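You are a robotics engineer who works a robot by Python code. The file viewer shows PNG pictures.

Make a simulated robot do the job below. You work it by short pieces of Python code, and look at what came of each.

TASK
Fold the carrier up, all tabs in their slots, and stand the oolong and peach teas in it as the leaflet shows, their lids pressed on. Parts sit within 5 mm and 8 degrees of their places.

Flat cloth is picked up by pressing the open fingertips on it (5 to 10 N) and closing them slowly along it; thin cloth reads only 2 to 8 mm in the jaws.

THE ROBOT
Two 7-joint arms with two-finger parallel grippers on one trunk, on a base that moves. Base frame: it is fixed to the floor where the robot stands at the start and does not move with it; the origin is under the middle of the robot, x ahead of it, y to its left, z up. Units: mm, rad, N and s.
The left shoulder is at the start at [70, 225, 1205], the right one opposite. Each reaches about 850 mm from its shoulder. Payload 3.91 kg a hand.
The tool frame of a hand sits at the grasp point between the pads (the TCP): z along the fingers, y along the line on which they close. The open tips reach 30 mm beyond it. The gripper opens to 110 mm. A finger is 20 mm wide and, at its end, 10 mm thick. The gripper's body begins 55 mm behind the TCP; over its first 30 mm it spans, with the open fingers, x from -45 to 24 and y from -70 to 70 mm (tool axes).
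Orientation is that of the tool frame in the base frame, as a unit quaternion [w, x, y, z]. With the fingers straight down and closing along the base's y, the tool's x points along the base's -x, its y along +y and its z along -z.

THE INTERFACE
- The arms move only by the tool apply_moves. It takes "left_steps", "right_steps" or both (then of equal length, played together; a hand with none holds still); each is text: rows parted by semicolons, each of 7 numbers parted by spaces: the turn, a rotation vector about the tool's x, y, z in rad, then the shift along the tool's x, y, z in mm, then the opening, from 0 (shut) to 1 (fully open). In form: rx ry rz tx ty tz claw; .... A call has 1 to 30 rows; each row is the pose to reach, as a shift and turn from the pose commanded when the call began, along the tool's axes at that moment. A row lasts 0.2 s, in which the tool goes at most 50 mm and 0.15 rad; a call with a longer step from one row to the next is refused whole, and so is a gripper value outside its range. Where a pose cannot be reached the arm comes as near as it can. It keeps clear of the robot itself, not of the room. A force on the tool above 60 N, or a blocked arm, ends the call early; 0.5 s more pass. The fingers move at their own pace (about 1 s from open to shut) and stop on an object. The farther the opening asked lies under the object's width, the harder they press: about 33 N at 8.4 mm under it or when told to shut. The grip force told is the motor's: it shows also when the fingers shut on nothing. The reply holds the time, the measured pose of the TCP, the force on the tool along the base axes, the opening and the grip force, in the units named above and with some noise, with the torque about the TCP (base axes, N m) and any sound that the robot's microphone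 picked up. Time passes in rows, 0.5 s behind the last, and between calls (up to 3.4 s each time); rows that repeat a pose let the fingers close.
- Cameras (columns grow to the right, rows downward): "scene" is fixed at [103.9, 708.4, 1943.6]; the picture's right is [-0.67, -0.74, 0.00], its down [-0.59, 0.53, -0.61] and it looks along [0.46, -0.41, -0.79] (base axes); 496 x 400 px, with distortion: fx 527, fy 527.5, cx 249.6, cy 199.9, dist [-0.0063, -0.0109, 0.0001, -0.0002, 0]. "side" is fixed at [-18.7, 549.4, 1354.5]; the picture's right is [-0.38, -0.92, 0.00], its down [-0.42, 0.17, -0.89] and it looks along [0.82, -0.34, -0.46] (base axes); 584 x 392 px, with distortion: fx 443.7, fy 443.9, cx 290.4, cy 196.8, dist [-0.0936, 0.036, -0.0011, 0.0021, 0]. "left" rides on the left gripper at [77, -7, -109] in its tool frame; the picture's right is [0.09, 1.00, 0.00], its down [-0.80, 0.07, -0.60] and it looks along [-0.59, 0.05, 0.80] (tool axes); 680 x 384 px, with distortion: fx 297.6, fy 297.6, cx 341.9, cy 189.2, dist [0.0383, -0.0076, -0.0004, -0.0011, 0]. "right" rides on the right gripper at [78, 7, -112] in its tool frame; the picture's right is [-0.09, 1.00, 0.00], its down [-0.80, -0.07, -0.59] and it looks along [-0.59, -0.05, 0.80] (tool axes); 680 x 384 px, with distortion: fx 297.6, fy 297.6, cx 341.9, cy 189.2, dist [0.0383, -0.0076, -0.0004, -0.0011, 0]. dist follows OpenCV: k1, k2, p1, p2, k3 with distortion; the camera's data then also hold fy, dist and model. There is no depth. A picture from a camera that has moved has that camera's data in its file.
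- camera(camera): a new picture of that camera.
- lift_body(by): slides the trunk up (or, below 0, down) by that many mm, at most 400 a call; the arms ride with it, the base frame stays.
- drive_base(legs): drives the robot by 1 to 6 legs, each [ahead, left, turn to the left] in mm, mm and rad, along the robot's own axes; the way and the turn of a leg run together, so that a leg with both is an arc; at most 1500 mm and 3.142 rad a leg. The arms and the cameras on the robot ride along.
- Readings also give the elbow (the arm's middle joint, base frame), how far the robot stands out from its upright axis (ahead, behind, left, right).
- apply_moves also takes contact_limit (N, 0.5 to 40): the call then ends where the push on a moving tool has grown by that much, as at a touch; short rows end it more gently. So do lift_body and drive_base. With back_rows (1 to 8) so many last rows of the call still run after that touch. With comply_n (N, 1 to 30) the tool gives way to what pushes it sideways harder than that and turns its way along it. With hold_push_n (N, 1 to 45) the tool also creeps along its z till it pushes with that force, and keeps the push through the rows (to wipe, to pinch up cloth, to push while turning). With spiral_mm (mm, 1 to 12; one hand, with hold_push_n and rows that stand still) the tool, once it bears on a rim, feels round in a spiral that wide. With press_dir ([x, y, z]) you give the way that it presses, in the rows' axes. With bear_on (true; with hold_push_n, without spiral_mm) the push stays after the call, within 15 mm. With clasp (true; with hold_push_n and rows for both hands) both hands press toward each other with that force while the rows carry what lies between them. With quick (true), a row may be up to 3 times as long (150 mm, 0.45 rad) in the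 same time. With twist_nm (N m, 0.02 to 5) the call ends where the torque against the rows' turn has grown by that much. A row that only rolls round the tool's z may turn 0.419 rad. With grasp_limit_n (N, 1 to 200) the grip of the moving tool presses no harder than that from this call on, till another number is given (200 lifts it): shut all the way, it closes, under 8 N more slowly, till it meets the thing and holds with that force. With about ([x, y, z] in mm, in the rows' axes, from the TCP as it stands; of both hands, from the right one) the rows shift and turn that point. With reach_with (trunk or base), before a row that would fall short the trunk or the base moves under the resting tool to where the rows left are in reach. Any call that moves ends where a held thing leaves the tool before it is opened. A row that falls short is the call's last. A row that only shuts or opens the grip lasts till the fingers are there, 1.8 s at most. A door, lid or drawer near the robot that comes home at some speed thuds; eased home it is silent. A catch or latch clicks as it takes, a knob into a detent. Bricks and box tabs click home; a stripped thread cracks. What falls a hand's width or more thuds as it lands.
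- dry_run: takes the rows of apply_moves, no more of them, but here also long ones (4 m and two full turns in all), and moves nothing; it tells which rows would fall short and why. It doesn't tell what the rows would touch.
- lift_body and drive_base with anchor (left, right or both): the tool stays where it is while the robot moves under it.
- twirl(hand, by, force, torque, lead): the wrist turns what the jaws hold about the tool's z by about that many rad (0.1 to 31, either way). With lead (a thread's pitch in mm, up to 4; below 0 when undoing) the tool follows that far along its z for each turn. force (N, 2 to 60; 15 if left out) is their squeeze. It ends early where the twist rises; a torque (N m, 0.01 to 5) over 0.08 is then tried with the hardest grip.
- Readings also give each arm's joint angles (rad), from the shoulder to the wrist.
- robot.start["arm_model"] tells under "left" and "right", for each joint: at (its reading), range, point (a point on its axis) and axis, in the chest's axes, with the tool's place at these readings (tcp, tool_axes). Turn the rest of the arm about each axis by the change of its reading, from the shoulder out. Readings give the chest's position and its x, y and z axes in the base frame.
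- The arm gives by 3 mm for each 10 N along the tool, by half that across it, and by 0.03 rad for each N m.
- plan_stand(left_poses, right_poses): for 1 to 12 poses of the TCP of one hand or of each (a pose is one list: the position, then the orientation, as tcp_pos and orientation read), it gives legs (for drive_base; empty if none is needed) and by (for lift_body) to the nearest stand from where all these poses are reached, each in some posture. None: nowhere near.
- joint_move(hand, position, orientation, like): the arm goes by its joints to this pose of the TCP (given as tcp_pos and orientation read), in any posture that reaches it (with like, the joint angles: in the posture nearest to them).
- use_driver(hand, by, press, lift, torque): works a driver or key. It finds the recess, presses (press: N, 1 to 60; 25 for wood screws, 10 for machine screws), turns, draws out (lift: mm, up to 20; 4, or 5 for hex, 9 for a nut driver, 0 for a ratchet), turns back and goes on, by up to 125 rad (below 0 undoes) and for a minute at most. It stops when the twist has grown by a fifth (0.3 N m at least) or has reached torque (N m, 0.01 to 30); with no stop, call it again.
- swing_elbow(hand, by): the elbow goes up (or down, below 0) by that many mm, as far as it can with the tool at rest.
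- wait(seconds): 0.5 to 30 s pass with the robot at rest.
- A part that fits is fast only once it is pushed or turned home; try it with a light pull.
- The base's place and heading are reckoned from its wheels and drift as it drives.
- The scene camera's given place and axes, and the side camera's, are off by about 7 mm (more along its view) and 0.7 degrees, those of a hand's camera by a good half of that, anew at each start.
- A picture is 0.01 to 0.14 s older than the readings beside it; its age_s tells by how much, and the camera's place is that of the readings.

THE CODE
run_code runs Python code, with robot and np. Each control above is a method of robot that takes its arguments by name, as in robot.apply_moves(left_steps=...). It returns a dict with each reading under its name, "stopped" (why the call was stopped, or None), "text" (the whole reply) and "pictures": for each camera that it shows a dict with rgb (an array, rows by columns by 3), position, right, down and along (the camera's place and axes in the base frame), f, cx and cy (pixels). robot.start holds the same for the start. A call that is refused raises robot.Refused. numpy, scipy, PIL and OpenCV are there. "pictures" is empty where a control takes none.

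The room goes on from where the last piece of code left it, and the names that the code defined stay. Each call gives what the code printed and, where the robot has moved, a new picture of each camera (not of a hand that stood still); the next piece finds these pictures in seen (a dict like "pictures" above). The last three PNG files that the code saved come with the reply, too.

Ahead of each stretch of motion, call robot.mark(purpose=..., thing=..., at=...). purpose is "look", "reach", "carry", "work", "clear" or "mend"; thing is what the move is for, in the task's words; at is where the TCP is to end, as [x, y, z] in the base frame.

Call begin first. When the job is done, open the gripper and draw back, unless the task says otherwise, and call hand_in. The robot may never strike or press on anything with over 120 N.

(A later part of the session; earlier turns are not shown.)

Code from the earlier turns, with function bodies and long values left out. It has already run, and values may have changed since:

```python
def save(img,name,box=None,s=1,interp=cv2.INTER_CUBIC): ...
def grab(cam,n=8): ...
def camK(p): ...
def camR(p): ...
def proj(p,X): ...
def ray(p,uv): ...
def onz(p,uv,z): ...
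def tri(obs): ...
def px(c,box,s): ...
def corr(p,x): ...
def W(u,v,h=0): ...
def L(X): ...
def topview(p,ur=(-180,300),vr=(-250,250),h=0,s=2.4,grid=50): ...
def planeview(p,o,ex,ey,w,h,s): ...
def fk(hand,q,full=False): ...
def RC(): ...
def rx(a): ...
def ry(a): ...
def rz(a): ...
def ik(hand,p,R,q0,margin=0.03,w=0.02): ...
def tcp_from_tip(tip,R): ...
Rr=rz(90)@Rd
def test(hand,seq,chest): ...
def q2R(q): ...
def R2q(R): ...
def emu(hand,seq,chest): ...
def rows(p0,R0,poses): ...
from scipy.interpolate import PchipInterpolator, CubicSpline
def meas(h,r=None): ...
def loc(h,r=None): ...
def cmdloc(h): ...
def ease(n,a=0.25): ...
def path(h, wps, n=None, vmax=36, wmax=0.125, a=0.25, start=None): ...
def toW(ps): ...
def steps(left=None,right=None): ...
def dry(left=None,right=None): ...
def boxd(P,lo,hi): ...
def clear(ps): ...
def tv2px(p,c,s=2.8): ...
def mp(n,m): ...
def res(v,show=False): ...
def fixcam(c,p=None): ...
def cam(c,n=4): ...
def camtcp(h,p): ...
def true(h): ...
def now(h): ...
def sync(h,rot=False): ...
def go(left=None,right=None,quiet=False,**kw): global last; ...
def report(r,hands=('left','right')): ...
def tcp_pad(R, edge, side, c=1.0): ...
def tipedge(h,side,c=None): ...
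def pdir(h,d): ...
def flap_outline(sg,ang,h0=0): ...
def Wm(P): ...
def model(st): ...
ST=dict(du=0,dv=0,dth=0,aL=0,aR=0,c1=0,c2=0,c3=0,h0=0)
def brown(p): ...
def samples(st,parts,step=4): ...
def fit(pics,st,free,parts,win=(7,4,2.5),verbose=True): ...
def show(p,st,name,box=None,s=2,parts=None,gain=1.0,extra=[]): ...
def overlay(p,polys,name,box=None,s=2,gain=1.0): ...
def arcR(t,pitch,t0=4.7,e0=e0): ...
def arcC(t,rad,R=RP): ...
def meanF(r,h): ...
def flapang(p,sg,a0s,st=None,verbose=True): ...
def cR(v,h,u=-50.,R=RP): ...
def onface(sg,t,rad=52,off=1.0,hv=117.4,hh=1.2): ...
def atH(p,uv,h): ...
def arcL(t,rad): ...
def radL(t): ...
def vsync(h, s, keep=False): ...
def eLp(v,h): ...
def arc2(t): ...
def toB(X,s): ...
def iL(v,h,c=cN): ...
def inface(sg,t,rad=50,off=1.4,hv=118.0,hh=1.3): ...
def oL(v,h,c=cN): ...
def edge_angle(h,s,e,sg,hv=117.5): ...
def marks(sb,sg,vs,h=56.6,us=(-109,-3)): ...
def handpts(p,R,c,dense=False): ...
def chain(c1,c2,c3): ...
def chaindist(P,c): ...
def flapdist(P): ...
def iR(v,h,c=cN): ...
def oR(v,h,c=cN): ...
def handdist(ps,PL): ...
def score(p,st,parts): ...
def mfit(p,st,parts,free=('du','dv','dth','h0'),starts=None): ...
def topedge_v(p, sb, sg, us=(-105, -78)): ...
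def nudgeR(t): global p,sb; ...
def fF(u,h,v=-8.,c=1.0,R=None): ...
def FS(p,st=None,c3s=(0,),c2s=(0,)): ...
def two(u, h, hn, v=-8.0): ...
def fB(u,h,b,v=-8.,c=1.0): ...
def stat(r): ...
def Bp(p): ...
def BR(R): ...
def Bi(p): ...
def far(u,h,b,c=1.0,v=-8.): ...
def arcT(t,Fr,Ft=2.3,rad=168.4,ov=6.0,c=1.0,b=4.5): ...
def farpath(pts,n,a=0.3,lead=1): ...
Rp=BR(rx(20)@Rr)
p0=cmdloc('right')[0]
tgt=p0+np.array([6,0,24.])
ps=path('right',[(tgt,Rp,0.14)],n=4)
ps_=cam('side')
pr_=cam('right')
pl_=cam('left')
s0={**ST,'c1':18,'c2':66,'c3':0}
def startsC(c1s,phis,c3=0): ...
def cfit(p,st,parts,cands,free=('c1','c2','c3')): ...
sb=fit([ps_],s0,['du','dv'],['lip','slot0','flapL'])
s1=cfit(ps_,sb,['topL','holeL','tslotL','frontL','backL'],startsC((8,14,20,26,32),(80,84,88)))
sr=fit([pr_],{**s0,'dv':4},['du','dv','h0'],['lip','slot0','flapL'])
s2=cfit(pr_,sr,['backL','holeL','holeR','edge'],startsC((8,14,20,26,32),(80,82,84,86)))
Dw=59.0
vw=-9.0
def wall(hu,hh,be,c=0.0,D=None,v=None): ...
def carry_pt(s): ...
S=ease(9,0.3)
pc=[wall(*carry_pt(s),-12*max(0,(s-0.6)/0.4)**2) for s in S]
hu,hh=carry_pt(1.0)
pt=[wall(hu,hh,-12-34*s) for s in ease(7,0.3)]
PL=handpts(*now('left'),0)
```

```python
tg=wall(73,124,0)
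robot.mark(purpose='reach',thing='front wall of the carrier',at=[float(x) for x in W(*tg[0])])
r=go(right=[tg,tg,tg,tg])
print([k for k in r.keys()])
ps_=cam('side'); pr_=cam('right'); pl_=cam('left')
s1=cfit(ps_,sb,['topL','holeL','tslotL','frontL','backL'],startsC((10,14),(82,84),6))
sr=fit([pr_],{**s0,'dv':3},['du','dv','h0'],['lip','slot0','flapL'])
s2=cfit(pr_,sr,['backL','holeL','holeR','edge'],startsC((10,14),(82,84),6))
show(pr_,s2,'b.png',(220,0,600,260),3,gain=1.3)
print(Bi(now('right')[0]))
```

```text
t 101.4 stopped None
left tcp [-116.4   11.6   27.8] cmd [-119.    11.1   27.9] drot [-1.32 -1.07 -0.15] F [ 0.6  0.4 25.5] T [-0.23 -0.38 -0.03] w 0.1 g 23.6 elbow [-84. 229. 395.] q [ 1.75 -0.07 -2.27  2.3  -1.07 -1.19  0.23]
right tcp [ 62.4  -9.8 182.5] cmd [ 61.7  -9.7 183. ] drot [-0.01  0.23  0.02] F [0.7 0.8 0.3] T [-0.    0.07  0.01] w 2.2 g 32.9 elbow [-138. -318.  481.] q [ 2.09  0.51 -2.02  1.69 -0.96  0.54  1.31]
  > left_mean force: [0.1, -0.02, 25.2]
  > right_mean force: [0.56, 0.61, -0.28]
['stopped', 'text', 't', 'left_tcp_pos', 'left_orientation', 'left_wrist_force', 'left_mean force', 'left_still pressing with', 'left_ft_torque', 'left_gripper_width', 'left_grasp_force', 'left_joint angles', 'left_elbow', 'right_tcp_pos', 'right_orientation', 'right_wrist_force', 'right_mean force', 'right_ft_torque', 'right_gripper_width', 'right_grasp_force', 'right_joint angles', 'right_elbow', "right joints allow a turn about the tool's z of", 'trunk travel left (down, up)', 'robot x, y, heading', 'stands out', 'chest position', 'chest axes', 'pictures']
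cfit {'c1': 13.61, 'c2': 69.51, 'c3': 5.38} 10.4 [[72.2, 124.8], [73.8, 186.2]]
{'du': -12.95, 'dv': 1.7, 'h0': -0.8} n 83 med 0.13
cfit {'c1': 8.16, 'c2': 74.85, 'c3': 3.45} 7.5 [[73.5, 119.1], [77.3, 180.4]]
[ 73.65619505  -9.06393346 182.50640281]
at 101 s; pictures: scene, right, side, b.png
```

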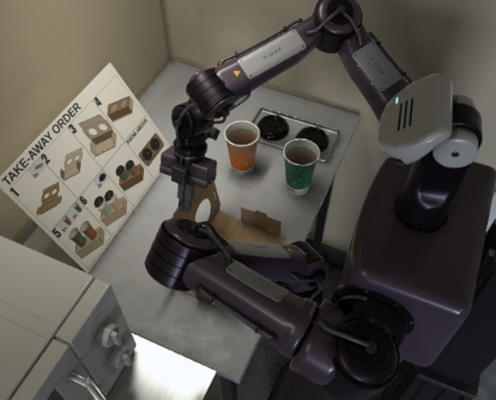

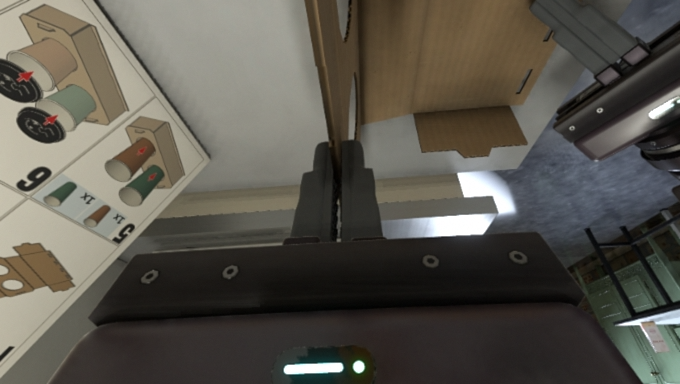

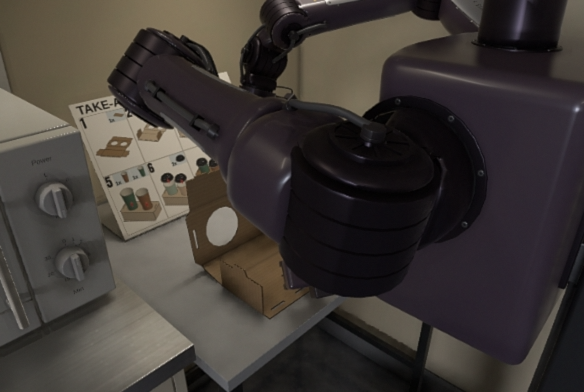

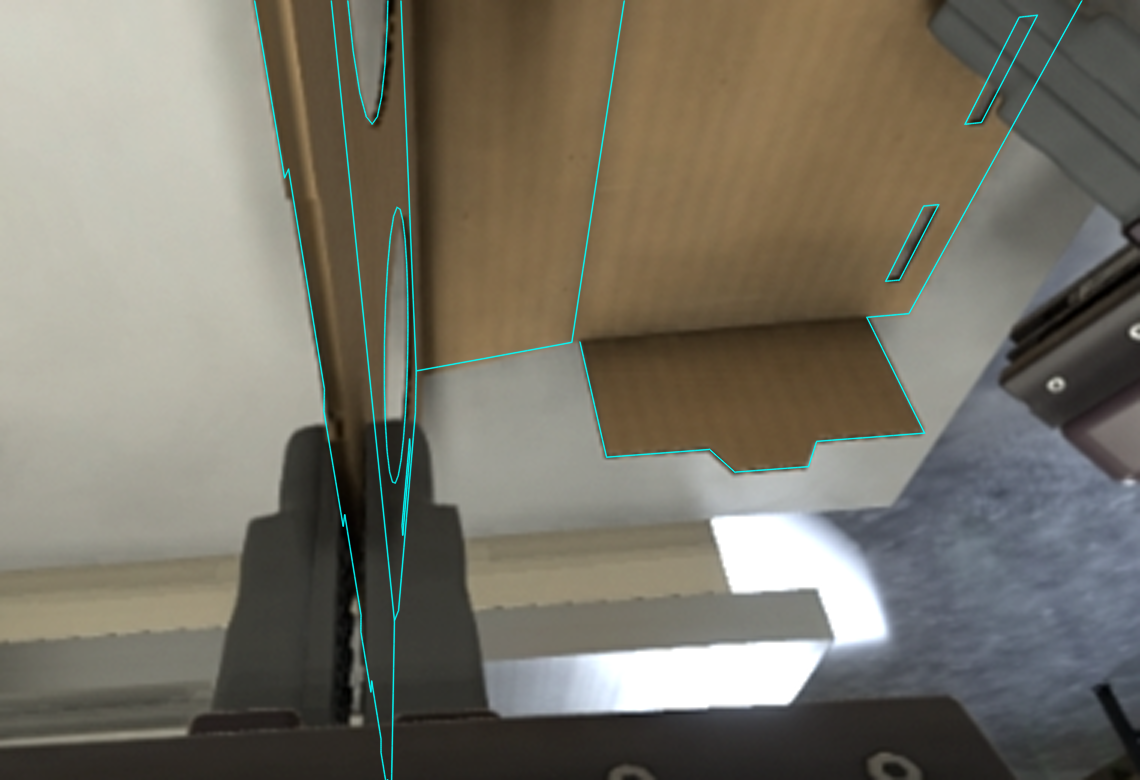

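```python
Dw=59.0
n1=9;n2=7
# one flowing path: parameter s (carry) and tilt overlap
pts=[]
for s in np.linspace(0,1,9)[1:]: pts.append((*carry_pt(s),-14*max(0,(s-0.5)/0.5)**2))
hu,hh=carry_pt(1.0)
pts+= [(hu,hh,-24),(hu,hh,-34),(hu,hh,-44)]
P=np.array([(73,124,0)]+pts); d=np.r_[0,np.cumsum(np.hypot(np.hypot(*np.diff(P[:,:2],axis=0).T),np.diff(P[:,2])*3.0))]
Q=PchipInterpolator(d,P)(np.clip(ease(15,0.25)*d[-1],0,d[-1])); print(Q.round(1))
ps=[wall(*q) for q in Q]
robot.mark(purpose='work',thing='front wall of the carrier',at=[float(x) for x in W(*ps[-1][0])])
r=go(right=ps)
ps_=cam('side'); pr_=cam('right'); pl_=cam('left')
s0={**ST,'c1':0,'c2':0.6,'c3':133}
show(ps_,{**sb,'c1':0,'c2':0.6,'c3':133},'a.png',(130,170,340,330),5,gain=1.6)
show(pr_,s0,'b.png',None,1.7,gain=1.3)
show(pl_,s0,'c.png',None,1.7,gain=1.3)
```

```text
[[ 76.2 123.3   0. ]
 [ 85.5 120.7   0. ]
 [100.2 114.8   0. ]
 [119.1 103.    0. ]
 [137.   86.9   0. ]
 [151.5  67.7  -0.5]
 [161.8  47.3  -2.8]
 [167.9  27.3  -6.8]
 [170.4   6.1 -11.7]
 [170.7   2.5 -18.7]
 [170.7   2.5 -27. ]
 [170.7   2.5 -34.4]
 [170.7   2.5 -39.7]
 [170.7   2.5 -42.9]
 [170.7   2.5 -44. ]]
t 104.7 stopped None
left tcp [-117.4   11.2   28.1] cmd [-119.    11.1   27.9] drot [-1.24 -1.09 -0.21] F [-0.2 -0.2 24.8] T [-0.27 -0.35 -0.01] w 0.1 g 24.3 elbow [-85. 224. 398.] q [ 1.76 -0.07 -2.28  2.29 -1.06 -1.19  0.22]
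right tcp [118.9  -9.6  46.3] cmd [118.4 -10.2  44.9] drot [-0.1   0.03 -0.13] F [-4.2  2.   2.3] T [-0.4   0.3  -0.25] w 2.2 g 33.4 elbow [-117. -343.  380.] q [ 1.71  0.6  -2.18  1.86 -0.35 -0.56  0.88]
at 105 s; pictures: scene, right, side, a.png, b.png, c.png
```

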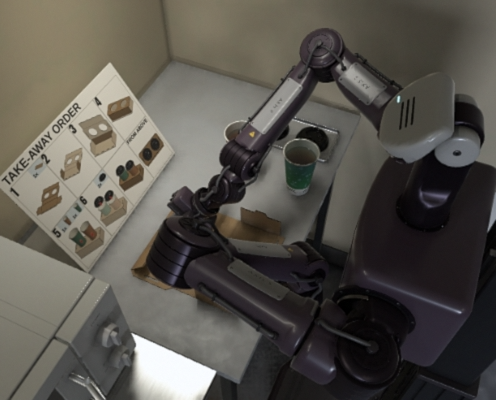

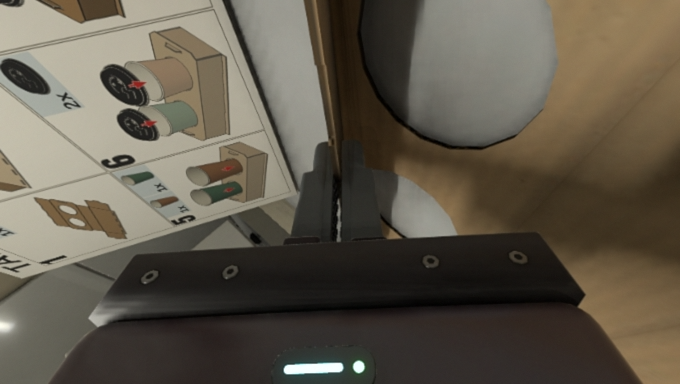

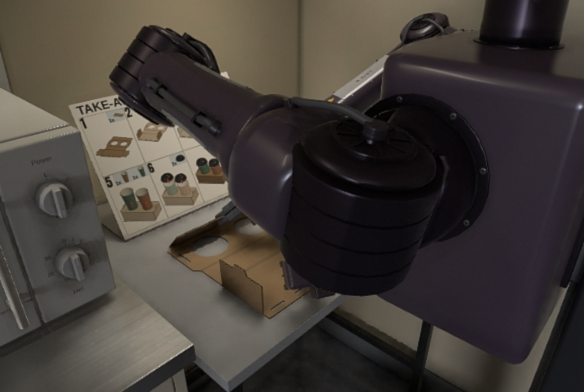

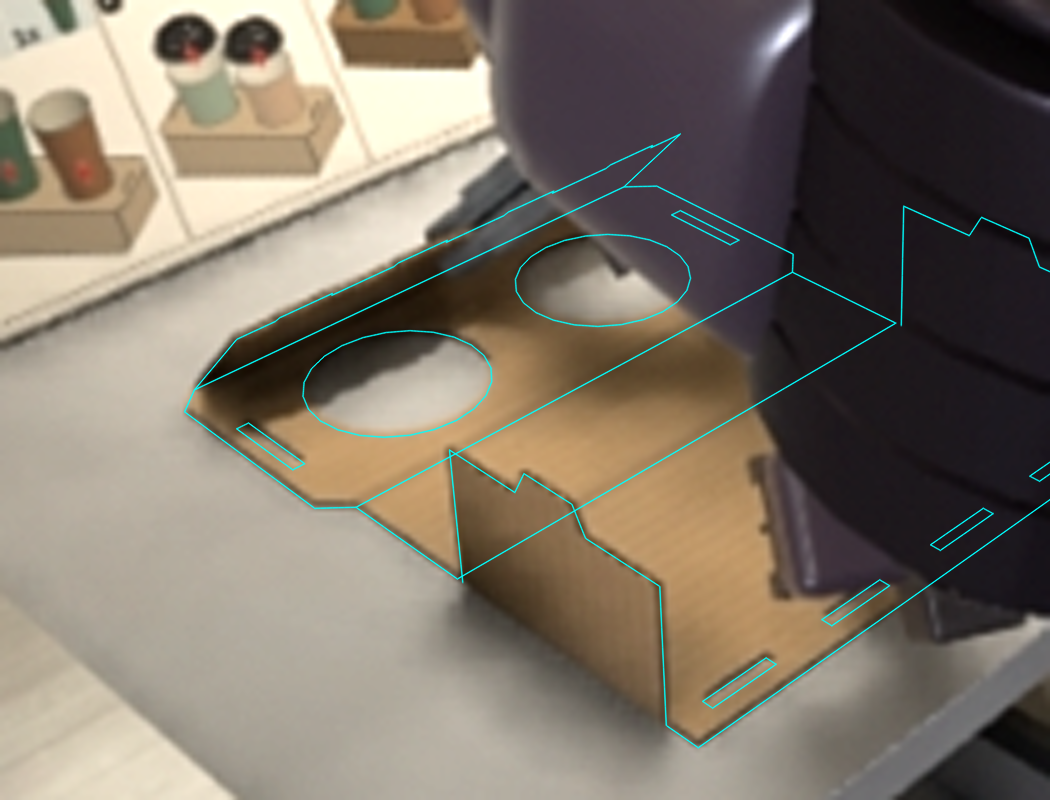

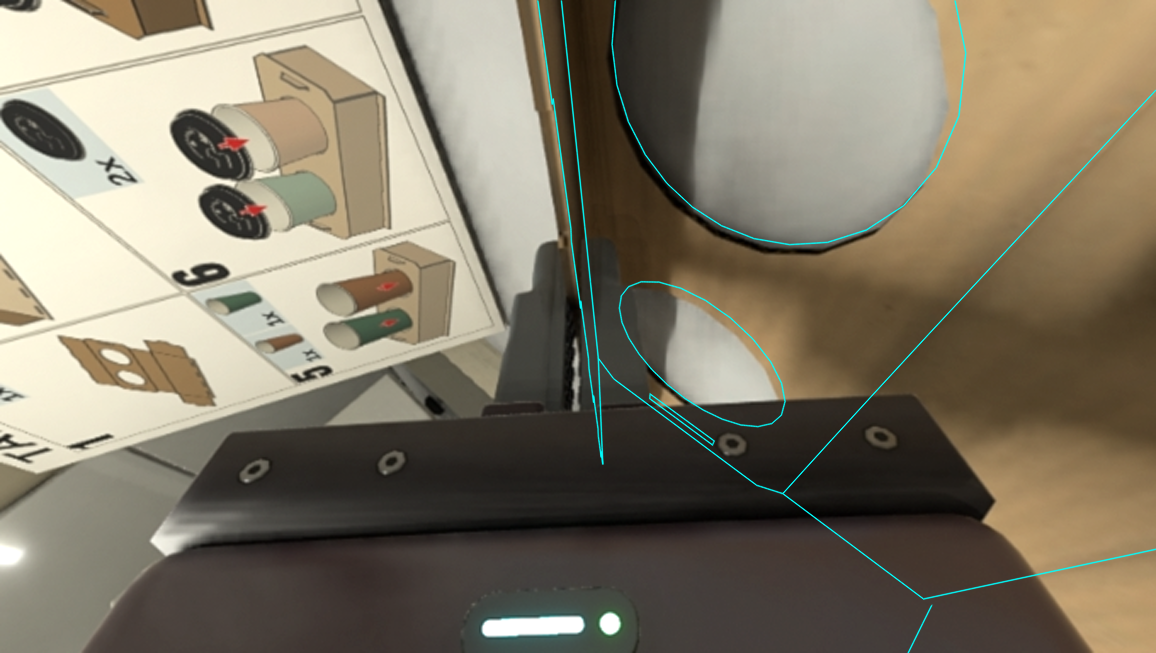

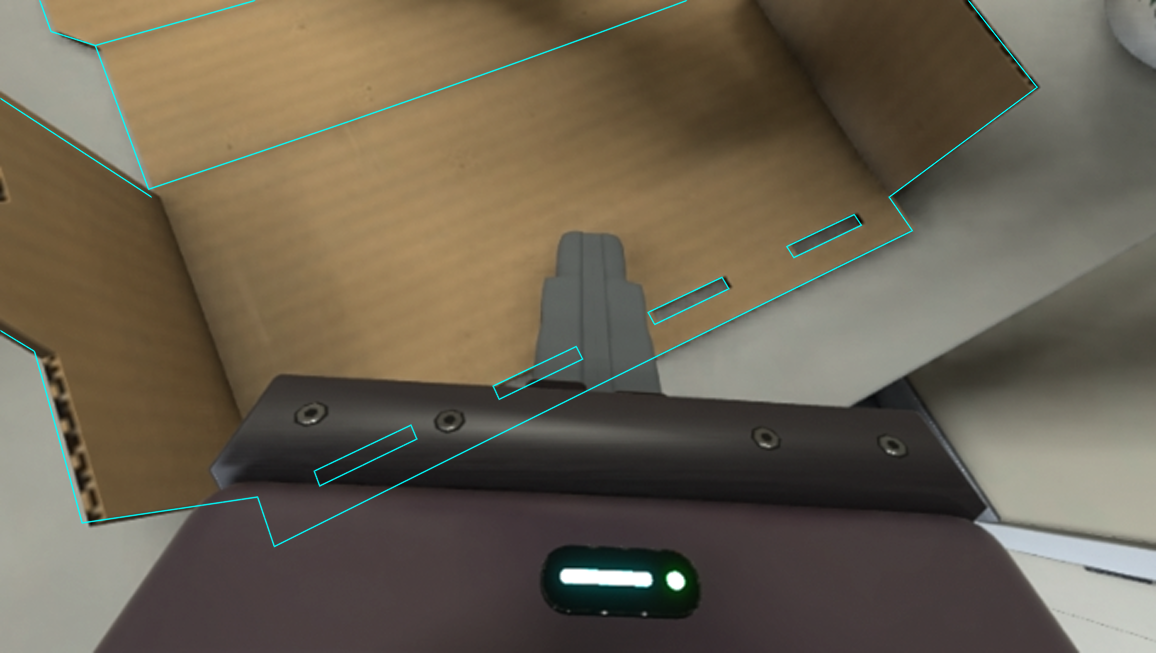

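```python
sb2=fit([ps_],{**sb,'c1':0,'c2':0.3,'c3':132},['du','dv','dth'],['lip','slot0','flapL','backL','topL','holeL','tslotL'])
for c in (128,132,136):
    s1=fit([ps_],{**sb2,'c3':c},['c3'],['frontL'])
    s1b=fit([ps_],{**sb2,'c3':c},['c3'],['frontL','edge'])
show(ps_,s1,'a.png',(155,215,245,280),12,gain=2.0)
save(np.clip(ps_['rgb']*2.0,0,255).astype(np.uint8),'c.png',(155,215,245,280),12)
s2=fit([pr_],{**ST,'c1':0,'c2':0.3,'c3':132},['du','dv','h0'],['holeL','holeR'])
s2=fit([pr_],s2,['c3'],['edge'])
show(pr_,s2,'b.png',(260,0,580,260),3,gain=1.5)
```

```text
{'du': -14.86, 'dv': 1.61, 'dth': -0.73} n 115 med 0.16
{'c3': 133.31} n 14 med 0.12
{'c3': 133.24} n 42 med 0.12
{'c3': 133.32} n 14 med 0.12
{'c3': 133.25} n 42 med 0.12
{'c3': 133.31} n 14 med 0.12
{'c3': 133.24} n 42 med 0.12
{'du': -10.62, 'dv': 3.21, 'h0': 0.14} n 41 med 0.35
{'c3': 130.42} n 19 med 0.16
at 105 s; pictures: a.png, c.png, b.png
```

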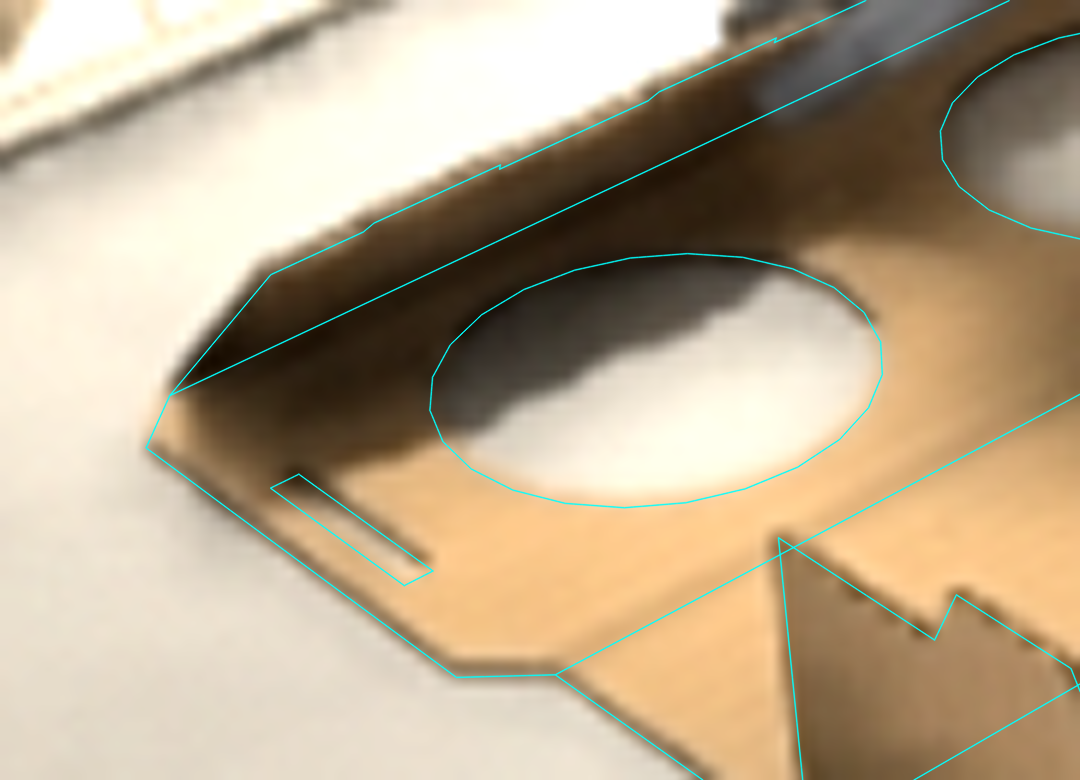

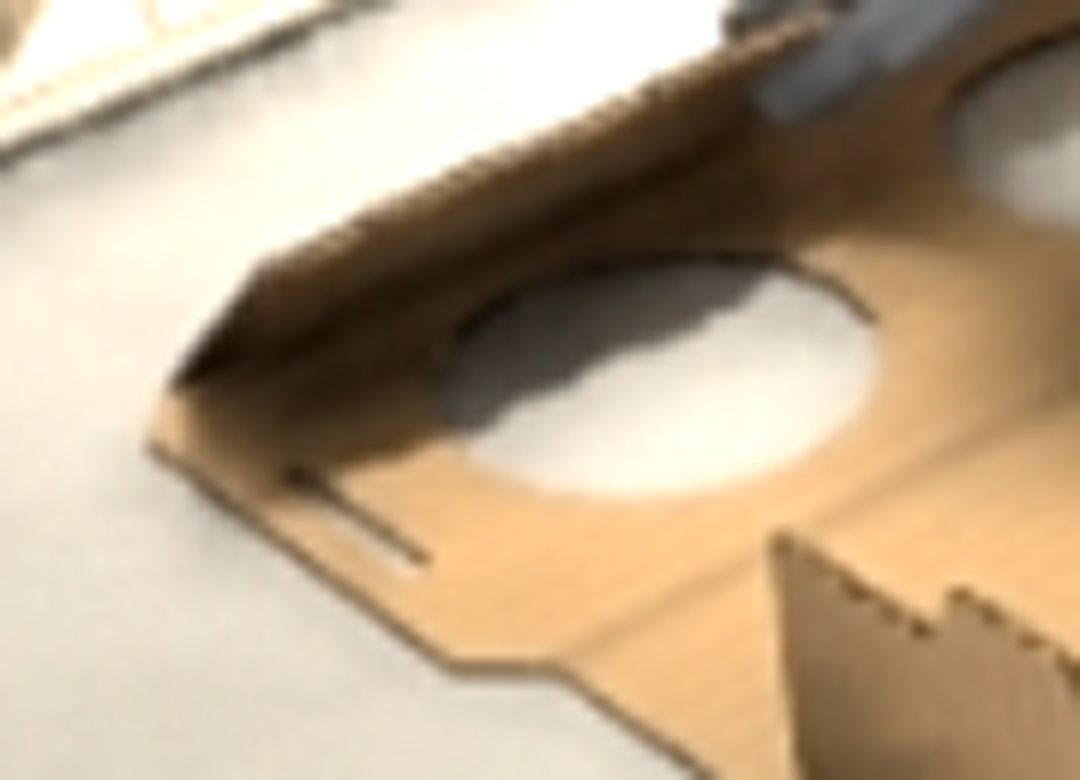

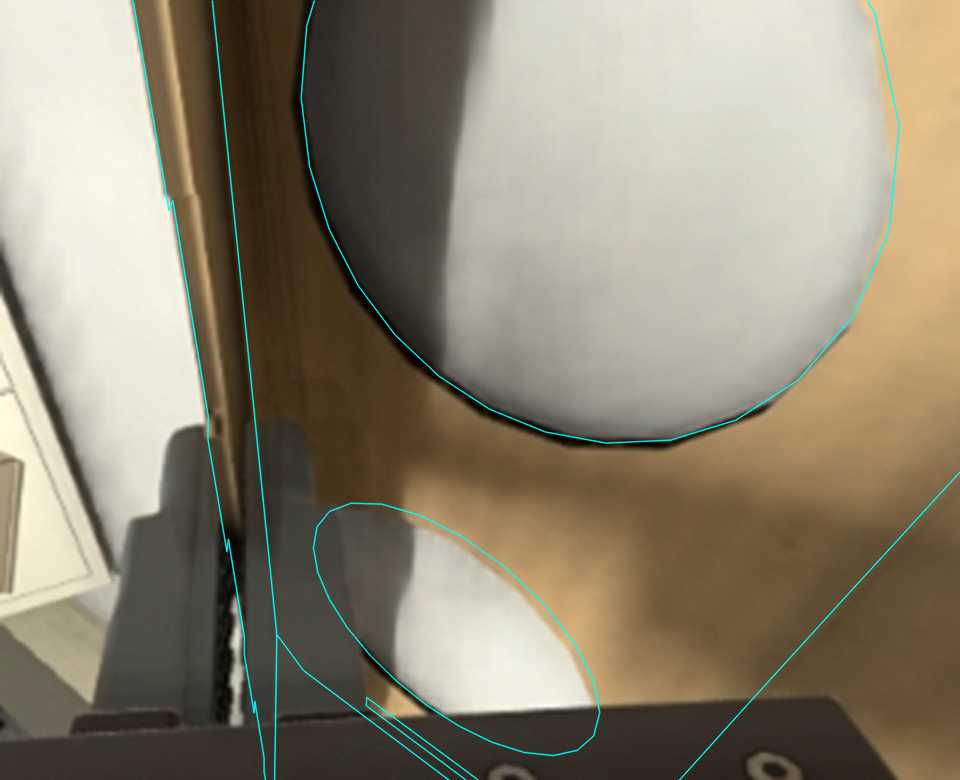

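```python
def hingeat(phi,c1=0): return chain(c1,phi-c1,0)[2]
S=ease(7,0.3)
ps=[]
for s in S:
    phi=0.6+8.4*s**2; ps.append(wall(*hingeat(phi),-44+36*s,D=59.5))
ps[-1]=(ps[-1][0],ps[-1][1],0.27)
ps.append(ps[-1])
robot.mark(purpose='work',thing='front wall of the carrier',at=[float(x) for x in W(*ps[-1][0])])
r=go(right=ps)
ps_=cam('side'); pr_=cam('right'); pl_=cam('left')
sb2=fit([ps_],{**sb2},['du','dv'],['lip','slot0','flapL'])
s1=cfit(ps_,sb2,['topL','holeL','tslotL','frontL','backL','edge'],[dict(c1=a,c2=b,c3=c) for a in (0,3) for b in (6,10,14) for c in (82,88,94)])
show(ps_,s1,'a.png',(140,180,340,330),5,gain=1.7)
s2=cfit(pr_,{**ST,'du':-11,'dv':3,'h0':0.1},['holeL','holeR','edge','topL'],[dict(c1=0,c2=b,c3=c) for b in (6,10,14) for c in (82,88,94)],free=('c2','c3','du','dv'))
show(pr_,s2,'b.png',(200,0,680,280),2.4,gain=1.3)
```

```text
t 106.8 stopped None
left tcp [-116.8   11.4   28.1] cmd [-119.    11.1   27.9] drot [-1.22 -1.08 -0.23] F [-0.3  0.  25.3] T [-0.23 -0.39  0.02] w 0.1 g 23.6 elbow [-83. 226. 394.] q [ 1.75 -0.07 -2.28  2.29 -1.06 -1.19  0.22]
right tcp [150.8 -10.9  77.2] cmd [149.8 -10.5  77.4] drot [ 0.22 -0.16  0.16] F [0.6 0.3 0. ] T [-0.02  0.02  0.02] w 29.0 g 0.1 elbow [ -96. -288.  405.] q [ 1.76  0.4  -1.99  1.36 -0.88  0.31  1.05]
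{'du': -14.73, 'dv': 1.73} n 32 med 0.11
cfit {'c1': 0.13, 'c2': 5.49, 'c3': 85.82} 12.0 [[170.2, 12.2], [168.6, 73.6]]
cfit {'c2': 8.2, 'c3': 87.09, 'du': -11.57, 'dv': 0.8} 9.7 [[169.6, 17.0], [163.9, 78.1]]
at 107 s; pictures: scene, right, side, a.png, b.png
```

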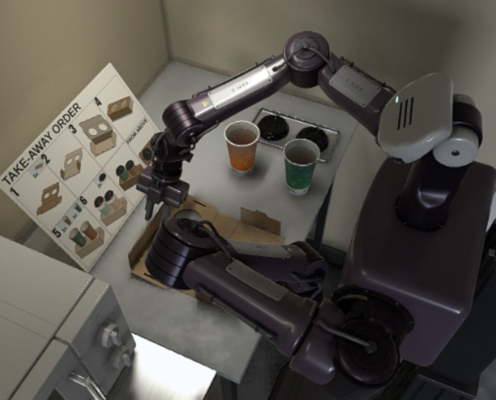

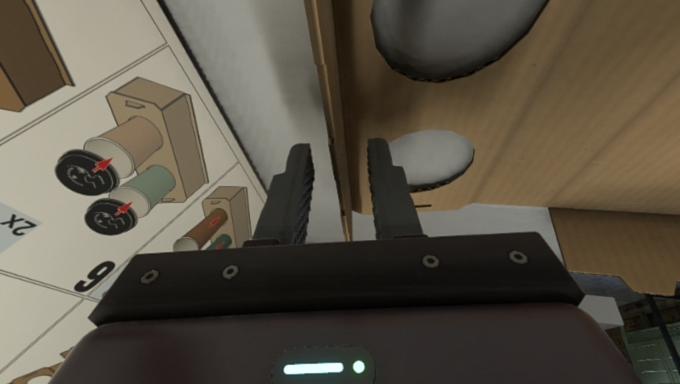

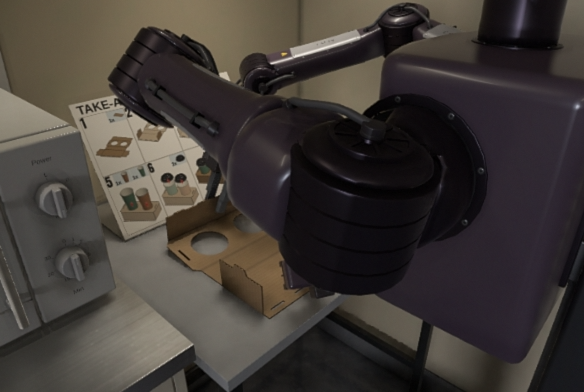

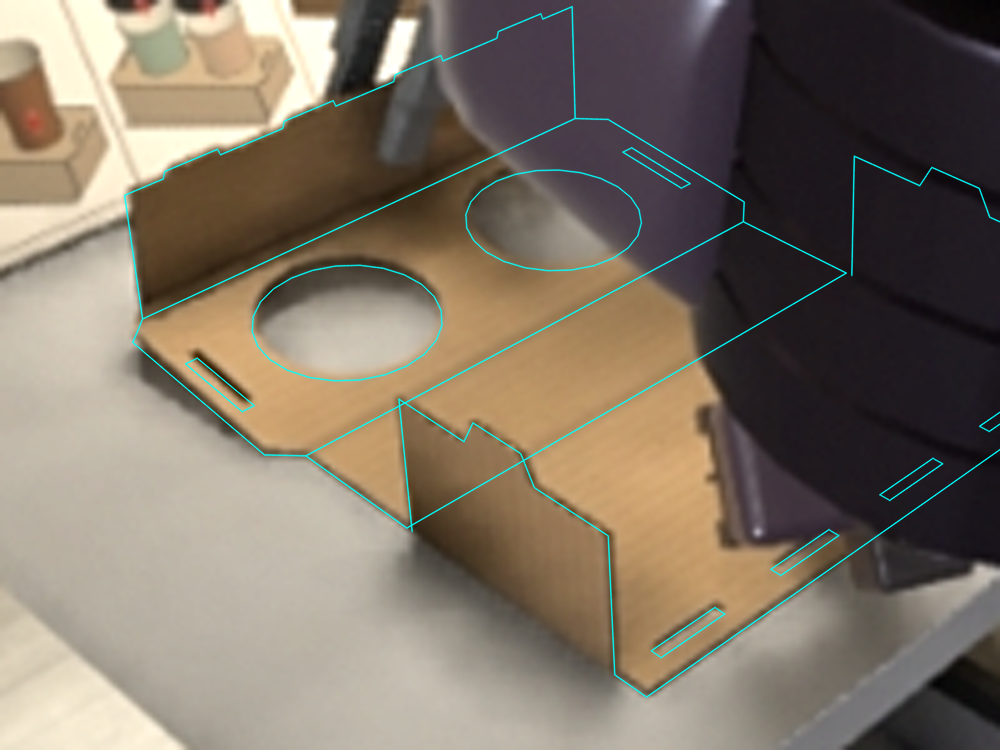

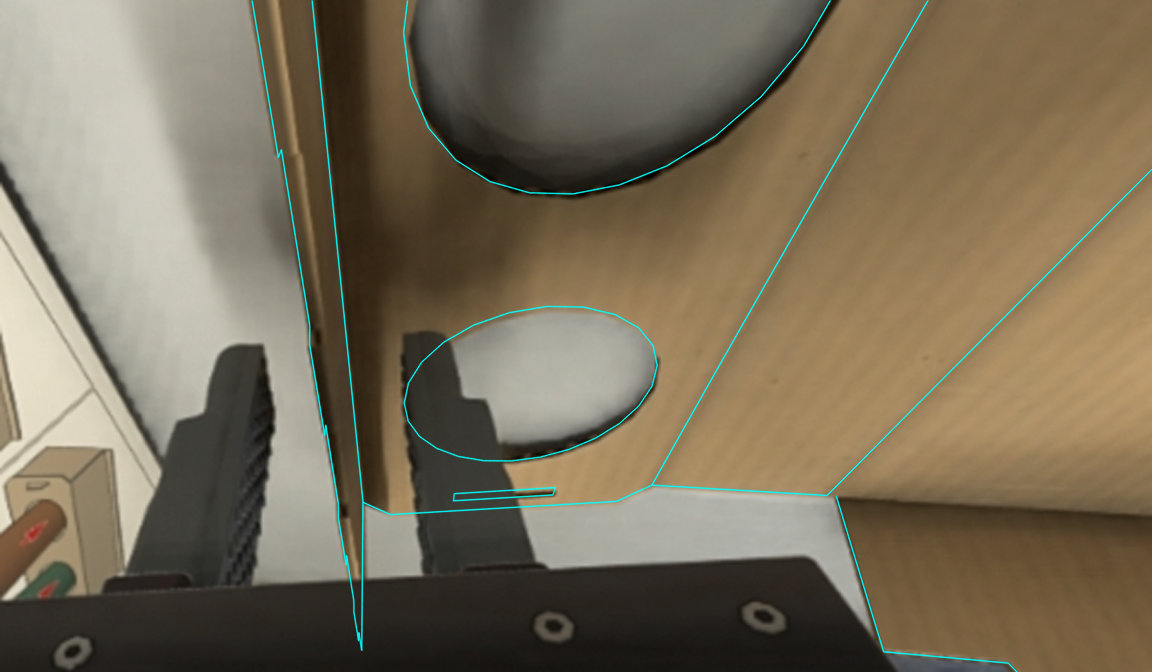

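```python
def simroll(tips,k1=6.3,k2=5.5,mu=0.75,c2r=6.0,c0=(0,8.0),err=(0,0),sub=400,verbose=True,kc=1.7,y0=26.6):
    th=np.array(c0,float); tr=np.array([0,c2r]); k=np.array([k1,k2]); ft=0.0; prev=None; out=[]
    T=np.array(tips,float)
    for i in range(len(T)-1):
        for j in range(sub):
            q=T[i]+(T[i+1]-T[i])*(j+1)/sub; tip=q[:2]+err; b=np.radians(q[2])
            a1=np.radians(th[0]); a2=a1+np.radians(th[1]); P1=np.array([0,1.4]); P2=P1+60.7*np.array([np.cos(a1),np.sin(a1)])
            d=np.array([np.cos(a2),np.sin(a2)]); no=np.array([d[1],-d[0]]); C=P2+111.4*d+1.4*no
            up=np.array([np.sin(b),np.cos(b)]); nin=np.array([-np.cos(b),np.sin(b)])
            if a2<np.pi/2-b:
                pen=-(C-tip)@nin; s=(C-tip)@up; n=nin; t=up; X=C; ov=s; mode=0
                if s<0: pen=0
            else:
                pen=1.4-(tip-P2)@no; s=-(tip-P2)@d; n=-no; t=d; X=P2-s*d+1.4*no; ov=111.4+s; mode=1
                if ov<0: pen=0
            N=max(pen,0)*kc
            if prev is not None and prev[1]==mode: ft-=kc*(s-prev[0])
            prev=(s,mode); ft=np.clip(ft,-mu*N,mu*N); F=N*n+ft*t
            cr=lambda r:r[0]*F[1]-r[1]*F[0]
            g=np.array([0.2*(P2[0]*0.5+C[0]*0.5),0.13*(C[0]-P2[0])*0.8])
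            Mm=np.array([cr(X-P1),cr(X-P2)])-g-k*(th-tr); Mm=np.sign(Mm)*np.maximum(np.abs(Mm)-5.6*k,0)
            th=th+Mm*np.array([0.0004,0.0008]); th[0]=min(max(th[0],0),90)
            tr=np.maximum(tr,th-(y0+0.21*th))
        out.append((*th,ov,*F,ft/(N+1e-6)))
    out=np.array(out)
    if verbose: print(np.c_[T[1:],out].round(1))
    return out
def tipat(c1,c2,ov,b,push=1.5):
    a1=np.radians(c1); a2=a1+np.radians(c2); P2=np.array([0,1.4])+60.7*np.array([np.cos(a1),np.sin(a1)]); d=np.array([np.cos(a2),np.sin(a2)]); no=np.array([d[1],-d[0]]); C=P2+111.4*d+1.4*no; br=np.radians(b)
    if c1+c2<90-b: return np.r_[C-ov*np.array([np.sin(br),np.cos(br)])+push*np.array([-np.cos(br),np.sin(br)]),b]
    return np.r_[C-ov*d-push*no,b]
np.set_printoptions(suppress=True,linewidth=200)
key=[(0,8,10,-3),(0,8,10,0.5),(3,13,10,1.5),(8,18,11,2),(15,24,12,2),(25,28,14,2),(35,30,17,2),(45,31,22,2),(55,31,27,2),(65,31,29,2),(75,31,26,2),(83,30,22,2),(90,30,19,2),(90,33,19,2)]
tips=[tipat(a,b,o,20,p) for a,b,o,p in key]
o=simroll(tips)
for kw in (dict(k2=4.4),dict(k2=6.5),dict(mu=0.3),dict(mu=1.2),dict(err=(2,2)),dict(err=(-2,-2)),dict(k2=4.4,mu=0.4,err=(2,2)),dict(y0=15)):
    o=simroll(tips,verbose=False,**kw); print(kw,'minov',o[:,2].min().round(1),'maxF',np.hypot(o[:,3],o[:,4]).max().round(1),'mid',o[7,:3].round(1),'end',o[-2,:3].round(1))
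```

```text
[[167.3   6.3  20.    0.    8.   10.   -0.8   0.3  -0. ]
 [163.3  25.1  20.    3.9  11.8  10.4  -2.5   0.1  -0.3]
 [155.2  47.8  20.    7.7  18.5  11.   -3.6  -0.4  -0.5]
 [140.1  75.5  20.   12.7  27.3  11.   -3.2  -0.6  -0.6]
 [116.5 102.7  20.   20.4  34.8  11.6  -2.5  -0.3  -0.5]
 [ 90.4 121.3  20.   28.1  40.3  12.9  -2.5  -0.5  -0.6]
 [ 64.  131.2  20.   34.5  47.2  14.9  -2.9  -1.2  -0.6]
 [ 40.1 135.4  20.   38.3  56.1  14.7  -2.6  -1.3  -0.4]
 [ 16.4 138.3  20.   45.3  60.3  14.1  -2.5  -0.6   0. ]
 [ -8.4 142.   20.   55.2  60.3  11.   -2.4   0.5   0.7]
 [-28.1 143.7  20.   62.3  60.3   6.4  -2.3   0.2   0.7]
 [-46.7 141.8  20.   69.1  60.3   3.3  -2.3  -0.1   0.7]
 [-50.8 139.3  20.   70.9  60.5   4.2  -1.6  -1.7  -0.1]]
{'k2': 4.4} minov -4.2 maxF 2.9 mid [33.4 62.7 10.3] end [49.7 55.3 -1.8]
{'k2': 6.5} minov 10.0 maxF 4.2 mid [47.5 42.9 22.1] end [79.4 46.3 12.1]
{'mu': 0.3} minov 10.0 maxF 2.8 mid [47.3 43.3 22.1] end [78.9 47.  11.7]
{'mu': 1.2} minov 0.4 maxF 3.6 mid [33.7 62.1 10.6] end [66.  64.2  0.4]
{'err': (2, 2)} minov 1.8 maxF 3.7 mid [37.5 55.9 12.2] end [67.8 60.5  1.8]
{'err': (-2, -2)} minov 4.6 maxF 4.4 mid [38.9 56.6 17.1] end [70.3 60.3  4.6]
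{'k2': 4.4, 'mu': 0.4, 'err': (2, 2)} minov -5.6 maxF 2.4 mid [35.8 58.3 10.7] end [41.5 58.2 -4.7]
{'y0': 15} minov 0.5 maxF 3.6 mid [35.2 60.4 12. ] end [66.2 64.2  0.5]
at 107 s; pictures: none, as the robot has not moved
```

```python
cases=[dict(),dict(k2=4.2),dict(k2=6.5),dict(mu=0.35),dict(mu=1.2),dict(err=(2,2)),dict(err=(-2,-2)),dict(k2=4.2,mu=0.45,err=(2,2)),dict(k1=8.5,k2=4.2),dict(k1=8.5,k2=4.2,mu=0.5,err=(1.5,1.5))]
def test(key,mid=4):
    tips=[tipat(a,b,o,bb,p) for a,b,o,p,bb in key]
    for kw in cases:
        o=simroll(tips,verbose=False,sub=250,**kw); print(str(kw).ljust(58),'minov',o[:,2].min().round(1),'maxF',np.hypot(o[:,3],o[:,4]).max().round(1),'mid',o[mid,:3].round(1),'end',o[-1,:3].round(1))
    return tips
print('A'); test([(0,8,10,-3,20),(0,8,10,0.5,20),(3,13,10,1.5,22),(8,19,11,2,26),(14,26,13,2,30),(22,32,16,2,32),(32,37,18,2,30),(45,40,19,2,25),(58,42,19,2,20),(70,44,19,2,20),(80,46,19,2,20)])
print('B'); test([(0,8,10,-3,20),(0,8,10,0.5,20),(3,13,11,1.5,26),(7,18,15,2,34),(13,24,22,2,36),(21,28,28,2,36),(32,32,30,2,30),(45,35,30,2,25),(58,38,28,2,20),(70,40,26,2,20),(82,42,24,2,20)])
print('C'); test([(0,8,10,-3,20),(0,8,10,0.5,20),(3,13,10,1.5,20),(8,20,10,2,20),(13,29,11,2,20),(19,38,12,2,20),(28,44,13,2,20),(40,48,14,2,20),(53,50,15,2,20),(65,52,16,2,20),(74,54,17,2,20)])
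```

```text
A
{}                                                         minov 10.0 maxF 3.7 mid [21.3 33.4 15.7] end [73.8 55.1 13.9]
{'k2': 4.2}                                                minov 1.4 maxF 3.0 mid [18.3 37.8 13.9] end [60.6 71.9  1.4]
{'k2': 6.5}                                                minov 10.0 maxF 4.2 mid [23.3 30.5 16.8] end [77.6 49.7 17.1]
{'mu': 0.35}                                               minov 10.0 maxF 2.7 mid [23.3 30.6 16.8] end [73.1 56.  13.3]
{'mu': 1.2}                                                minov 10.0 maxF 4.9 mid [18.5 37.4 14. ] end [71.6 58.1 11.9]
{'err': (2, 2)}                                            minov 6.4 maxF 4.2 mid [21.1 33.4 12.7] end [71.6 56.5 11.6]
{'err': (-2, -2)}                                          minov 13.0 maxF 4.4 mid [21.2 33.9 18.4] end [75.9 53.9 16. ]
{'k2': 4.2, 'mu': 0.45, 'err': (2, 2)}                     minov -6.1 maxF 2.4 mid [19.9 35.3 12. ] end [50.2 68.6 -6.1]
{'k1': 8.5, 'k2': 4.2}                                     minov -8.1 maxF 2.8 mid [15.7 41.4 12.1] end [27.  67.5 -2.8]
{'k1': 8.5, 'k2': 4.2, 'mu': 0.5, 'err': (1.5, 1.5)}       minov -12.6 maxF 2.7 mid [16.9 39.5 10.9] end [ 28.5  73.1 -12.6]
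B
{}                                                         minov 10.0 maxF 3.4 mid [19.8 30.2 27.5] end [79.4 46.3 22. ]
{'k2': 4.2}                                                minov 8.7 maxF 3.1 mid [16.9 34.5 25.9] end [64.2 66.9  8.7]
{'k2': 6.5}                                                minov 10.0 maxF 3.5 mid [21.7 27.5 28.4] end [83.5 40.  25. ]
{'mu': 0.35}                                               minov 10.0 maxF 2.9 mid [21.4 27.9 28.3] end [76.6 50.2 19.9]
{'mu': 1.2}                                                minov 10.0 maxF 8.2 mid [16.2 35.3 25.4] end [76.9 50.  20.1]
{'err': (2, 2)}                                            minov 7.1 maxF 3.3 mid [19.7 30.1 24.6] end [77.5 47.2 20.1]
{'err': (-2, -2)}                                          minov 13.0 maxF 4.5 mid [19.8 30.5 30.3] end [81.1 45.6 23.7]
{'k2': 4.2, 'mu': 0.45, 'err': (2, 2)}                     minov 3.5 maxF 3.0 mid [18.3 32.2 23.9] end [59.2 71.4  3.5]
{'k1': 8.5, 'k2': 4.2}                                     minov -3.9 maxF 3.1 mid [14.3 38.2 24.2] end [32.5 68.3 -3.9]
{'k1': 8.5, 'k2': 4.2, 'mu': 0.5, 'err': (1.5, 1.5)}       minov -5.6 maxF 2.9 mid [15.5 36.2 22.9] end [29.  69.5 -5.6]
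C
{}                                                         minov 10.0 maxF 4.0 mid [20.3 36.5 12.9] end [68.7 61.4 12.2]
{'k2': 4.2}                                                minov 2.3 maxF 2.8 mid [17.7 40.2 11.3] end [58.5 74.   2.3]
{'k2': 6.5}                                                minov 10.0 maxF 4.7 mid [22.3 33.7 14.1] end [71.7 57.4 14.9]
{'mu': 0.35}                                               minov 10.0 maxF 2.7 mid [23.4 32.5 14.9] end [70.3 59.4 13.7]
{'mu': 1.2}                                                minov 9.0 maxF 4.1 mid [18.4 38.9 11.7] end [65.7 65.3  9.4]
{'err': (2, 2)}                                            minov 6.3 maxF 4.5 mid [19.8 36.6  9.7] end [66.  63.3  9.5]
{'err': (-2, -2)}                                          minov 13.0 maxF 4.1 mid [20.  37.6 15.6] end [70.9 60.2 14.5]
{'k2': 4.2, 'mu': 0.45, 'err': (2, 2)}                     minov -1.1 maxF 2.7 mid [19.3 37.4  9.6] end [44.3 62.9 -1.1]
{'k1': 8.5, 'k2': 4.2}                                     minov -14.1 maxF 2.8 mid [16.1 42.3 10.2] end [ 32.7  77.3 -14.1]
{'k1': 8.5, 'k2': 4.2, 'mu': 0.5, 'err': (1.5, 1.5)}       minov -7.9 maxF 2.5 mid [16.4 41.5  8.3] end [24.  67.8 -0.9]
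at 107 s; pictures: none, as the robot has not moved
```

```python
cR=0.70; vR=-4.
keyB=[(0,8,10.5,-3,20),(0,8,10.5,0.5,20),(3,13,11,1.5,26),(7,18,15,2,33),(13,24,22,2,36),(21,28,28,2,36)]
tipsB=[tipat(a,b,o,bb,p) for a,b,o,p,bb in keyB]; print(np.round(tipsB,1))
pre=far(tipsB[0][0]+1.5,tipsB[0][1],20,cR,vR)
mid=far(tipsB[0][0]+16,26,8,cR,vR)
pa=path('right',[mid,pre],n=6,a=0.35); pa=[(p,R,cR) for p,R,c in pa]
def fartip(ps,c=None): return np.array([Bi(p+R@np.array([10,-55*(cc if c is None else c),30.])) for p,R,cc in ps])
def neartip(ps,c=None): return np.array([Bi(p+R@np.array([10,55*(cc if c is None else c),30.])) for p,R,cc in ps])
print(fartip(pa).round(1)); print(fartip(pa[:3],0.27).round(1)); print(neartip(pa[:4],0.27).round(1))
pp=farpath([(tipsB[0][0]+1.5,tipsB[0][1],20,cR,vR)]+[(t[0],t[1],t[2],cR,vR) for t in tipsB[1:]],9,a=0.35,lead=1)
print(fartip(pp).round(1))
print(clear(pa+pp),handdist(pa+pp,PL))
dry(right=pa+pp)
```

```text
[[170.4   4.6  20. ]
 [167.1   5.8  20. ]
 [161.9  24.7  26. ]
 [152.   43.1  33. ]
 [134.4  64.4  36. ]
 [112.7  84.8  36. ]]
[[201.9  -7.5  48.9]
 [196.6  -5.6  41. ]
 [188.7  -4.1  29.3]
 [180.4  -4.   17.1]
 [174.1  -4.    7.8]
 [171.9  -4.    4.6]]
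[[178.4  -7.5  46.3]
 [173.   -5.6  40.5]
 [165.2  -4.1  31.8]]
[[148.9  -7.5  43.1]
 [143.3  -5.6  39.9]
 [135.7  -4.1  34.9]
 [128.4  -4.   29.2]]
[[168.4  -4.    5.3]
 [164.9  -4.   10.1]
 [162.3  -4.   23.6]
 [155.9  -4.   36.9]
 [146.2  -4.   50.9]
 [133.3  -4.   65.5]
 [122.3  -4.   76.4]
 [115.2  -4.   82.8]
 [112.7  -4.   84.8]]
{'mw': 272, 'counter': 251, 'table': 4, 'leaflet': 62, 'wall': 450, 'green': 201, 'orange': 83} 155
dry: right hand would fall short: row 11 (row 11: joint 3 at its end (1 is at the shoulder); short by 15.0 mm and 0.07 rad; another posture of the arm reaches the last pose; with reach_with the robot looks for a place from which the rows are in reach)
at 107 s; pictures: scene, side
```

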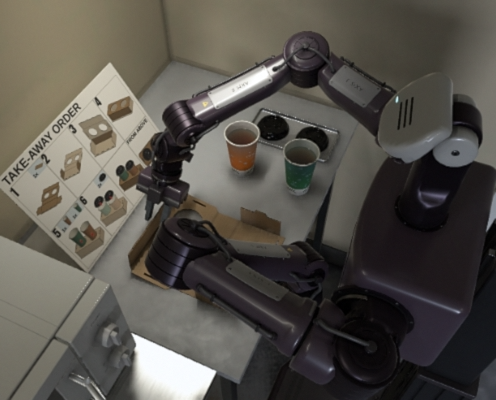

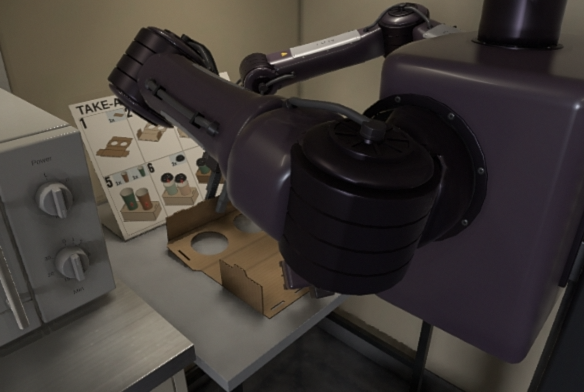

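```python
am=robot.start['arm_model']['right']; print([np.round(j['range'],2).tolist() for j in am['joints']] if 'joints' in am else am)
def far(u,h,b,c=1.0,v=-8.,lam=20):
    R=BR(ry(b)@rx(lam)@Rr); return (Bp([u,v,h])-R@np.array([10,-55*c,30.]),R,c)
for bm,lam in ((30,20),(26,20),(22,20),(36,30),(36,10),(30,30),(30,10)):
    key=[(0,8,10.5,-3,20),(0,8,10.5,0.5,20),(3,13,11,1.5,min(26,bm)),(7,18,15,2,min(33,bm)),(13,24,22,2,bm),(21,28,28,2,bm),(32,32,30,2,min(bm,30)),(45,35,30,2,min(25,bm)),(58,38,28,2,20),(70,40,26,2,20)]
    T=[tipat(a,b,o,bb,p) for a,b,o,p,bb in key]
    pa=path('right',[far(186,26,8,cR,vR,(20+lam)/2),far(171.9,4.6,20,cR,vR,lam)],n=6,a=0.35)
    pp=[far(*t,cR,vR,lam) for t in T[1:]]
    print(bm,lam,robot.dry_run(**steps(None,pa+pp))['text'][:200])
```

```text
{'at': [2.42077, 0.31538, -2.23612, 1.36153, -1.46119, 0.83828, 2.38499], 'range': [[-1.15192, 2.96706], [-0.40143, 2.56563], [-2.56563, 2.56563], [0.03491, 2.51327], [-1.46608, 1.46608], [-2.00713, 2.00713], [-3.00197, 3.00197]], 'point': [[65.2, -155.5, 0.4], [65.2, -225.5, 0.4], [121.4, -253.5, 64.9], [265.0, -303.7, 210.9], [486.1, -122.7, 206.6], [527.0, -161.0, 156.7], [527.4, -161.0, 101.7]], 'axis': [[0.0, -1.0, -0.0004], [0.7539, 0.0003, -0.657], [0.6246, -0.3105, 0.7166], [-0.4673, 0.5866, 0.6614], [0.4809, -0.4591, 0.7469], [0.6863, 0.7273, 0.0052], [0.0073, 0.0003, -1.0]], 'slides': [False, False, False, False, False, False, False], 'tcp': [528.4, -160.9, -33.3], 'tool_axes': [[-1.0, -0.0002, -0.0073], [-0.0002, 1.0, 0.0003], [0.0073, 0.0003, -1.0]]}
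30 20 every row is in reach
26 20 every row is in reach
22 20 every row is in reach
36 30 every row is in reach
36 10 right hand would fall short: row 8, 9, 10, 11 (row 8: joint 3 at its end (1 is at the shoulder); short by 14.0 mm and 0.07 rad; another posture of the arm reaches the last pose; with reach_with the ro
30 30 every row is in reach
30 10 right hand would fall short: row 8, 9, 10 (row 8: joint 3 at its end (1 is at the shoulder); short by 14.0 mm and 0.07 rad; another posture of the arm reaches the last pose; with reach_with the robot
at 107 s; pictures: scene, side
```

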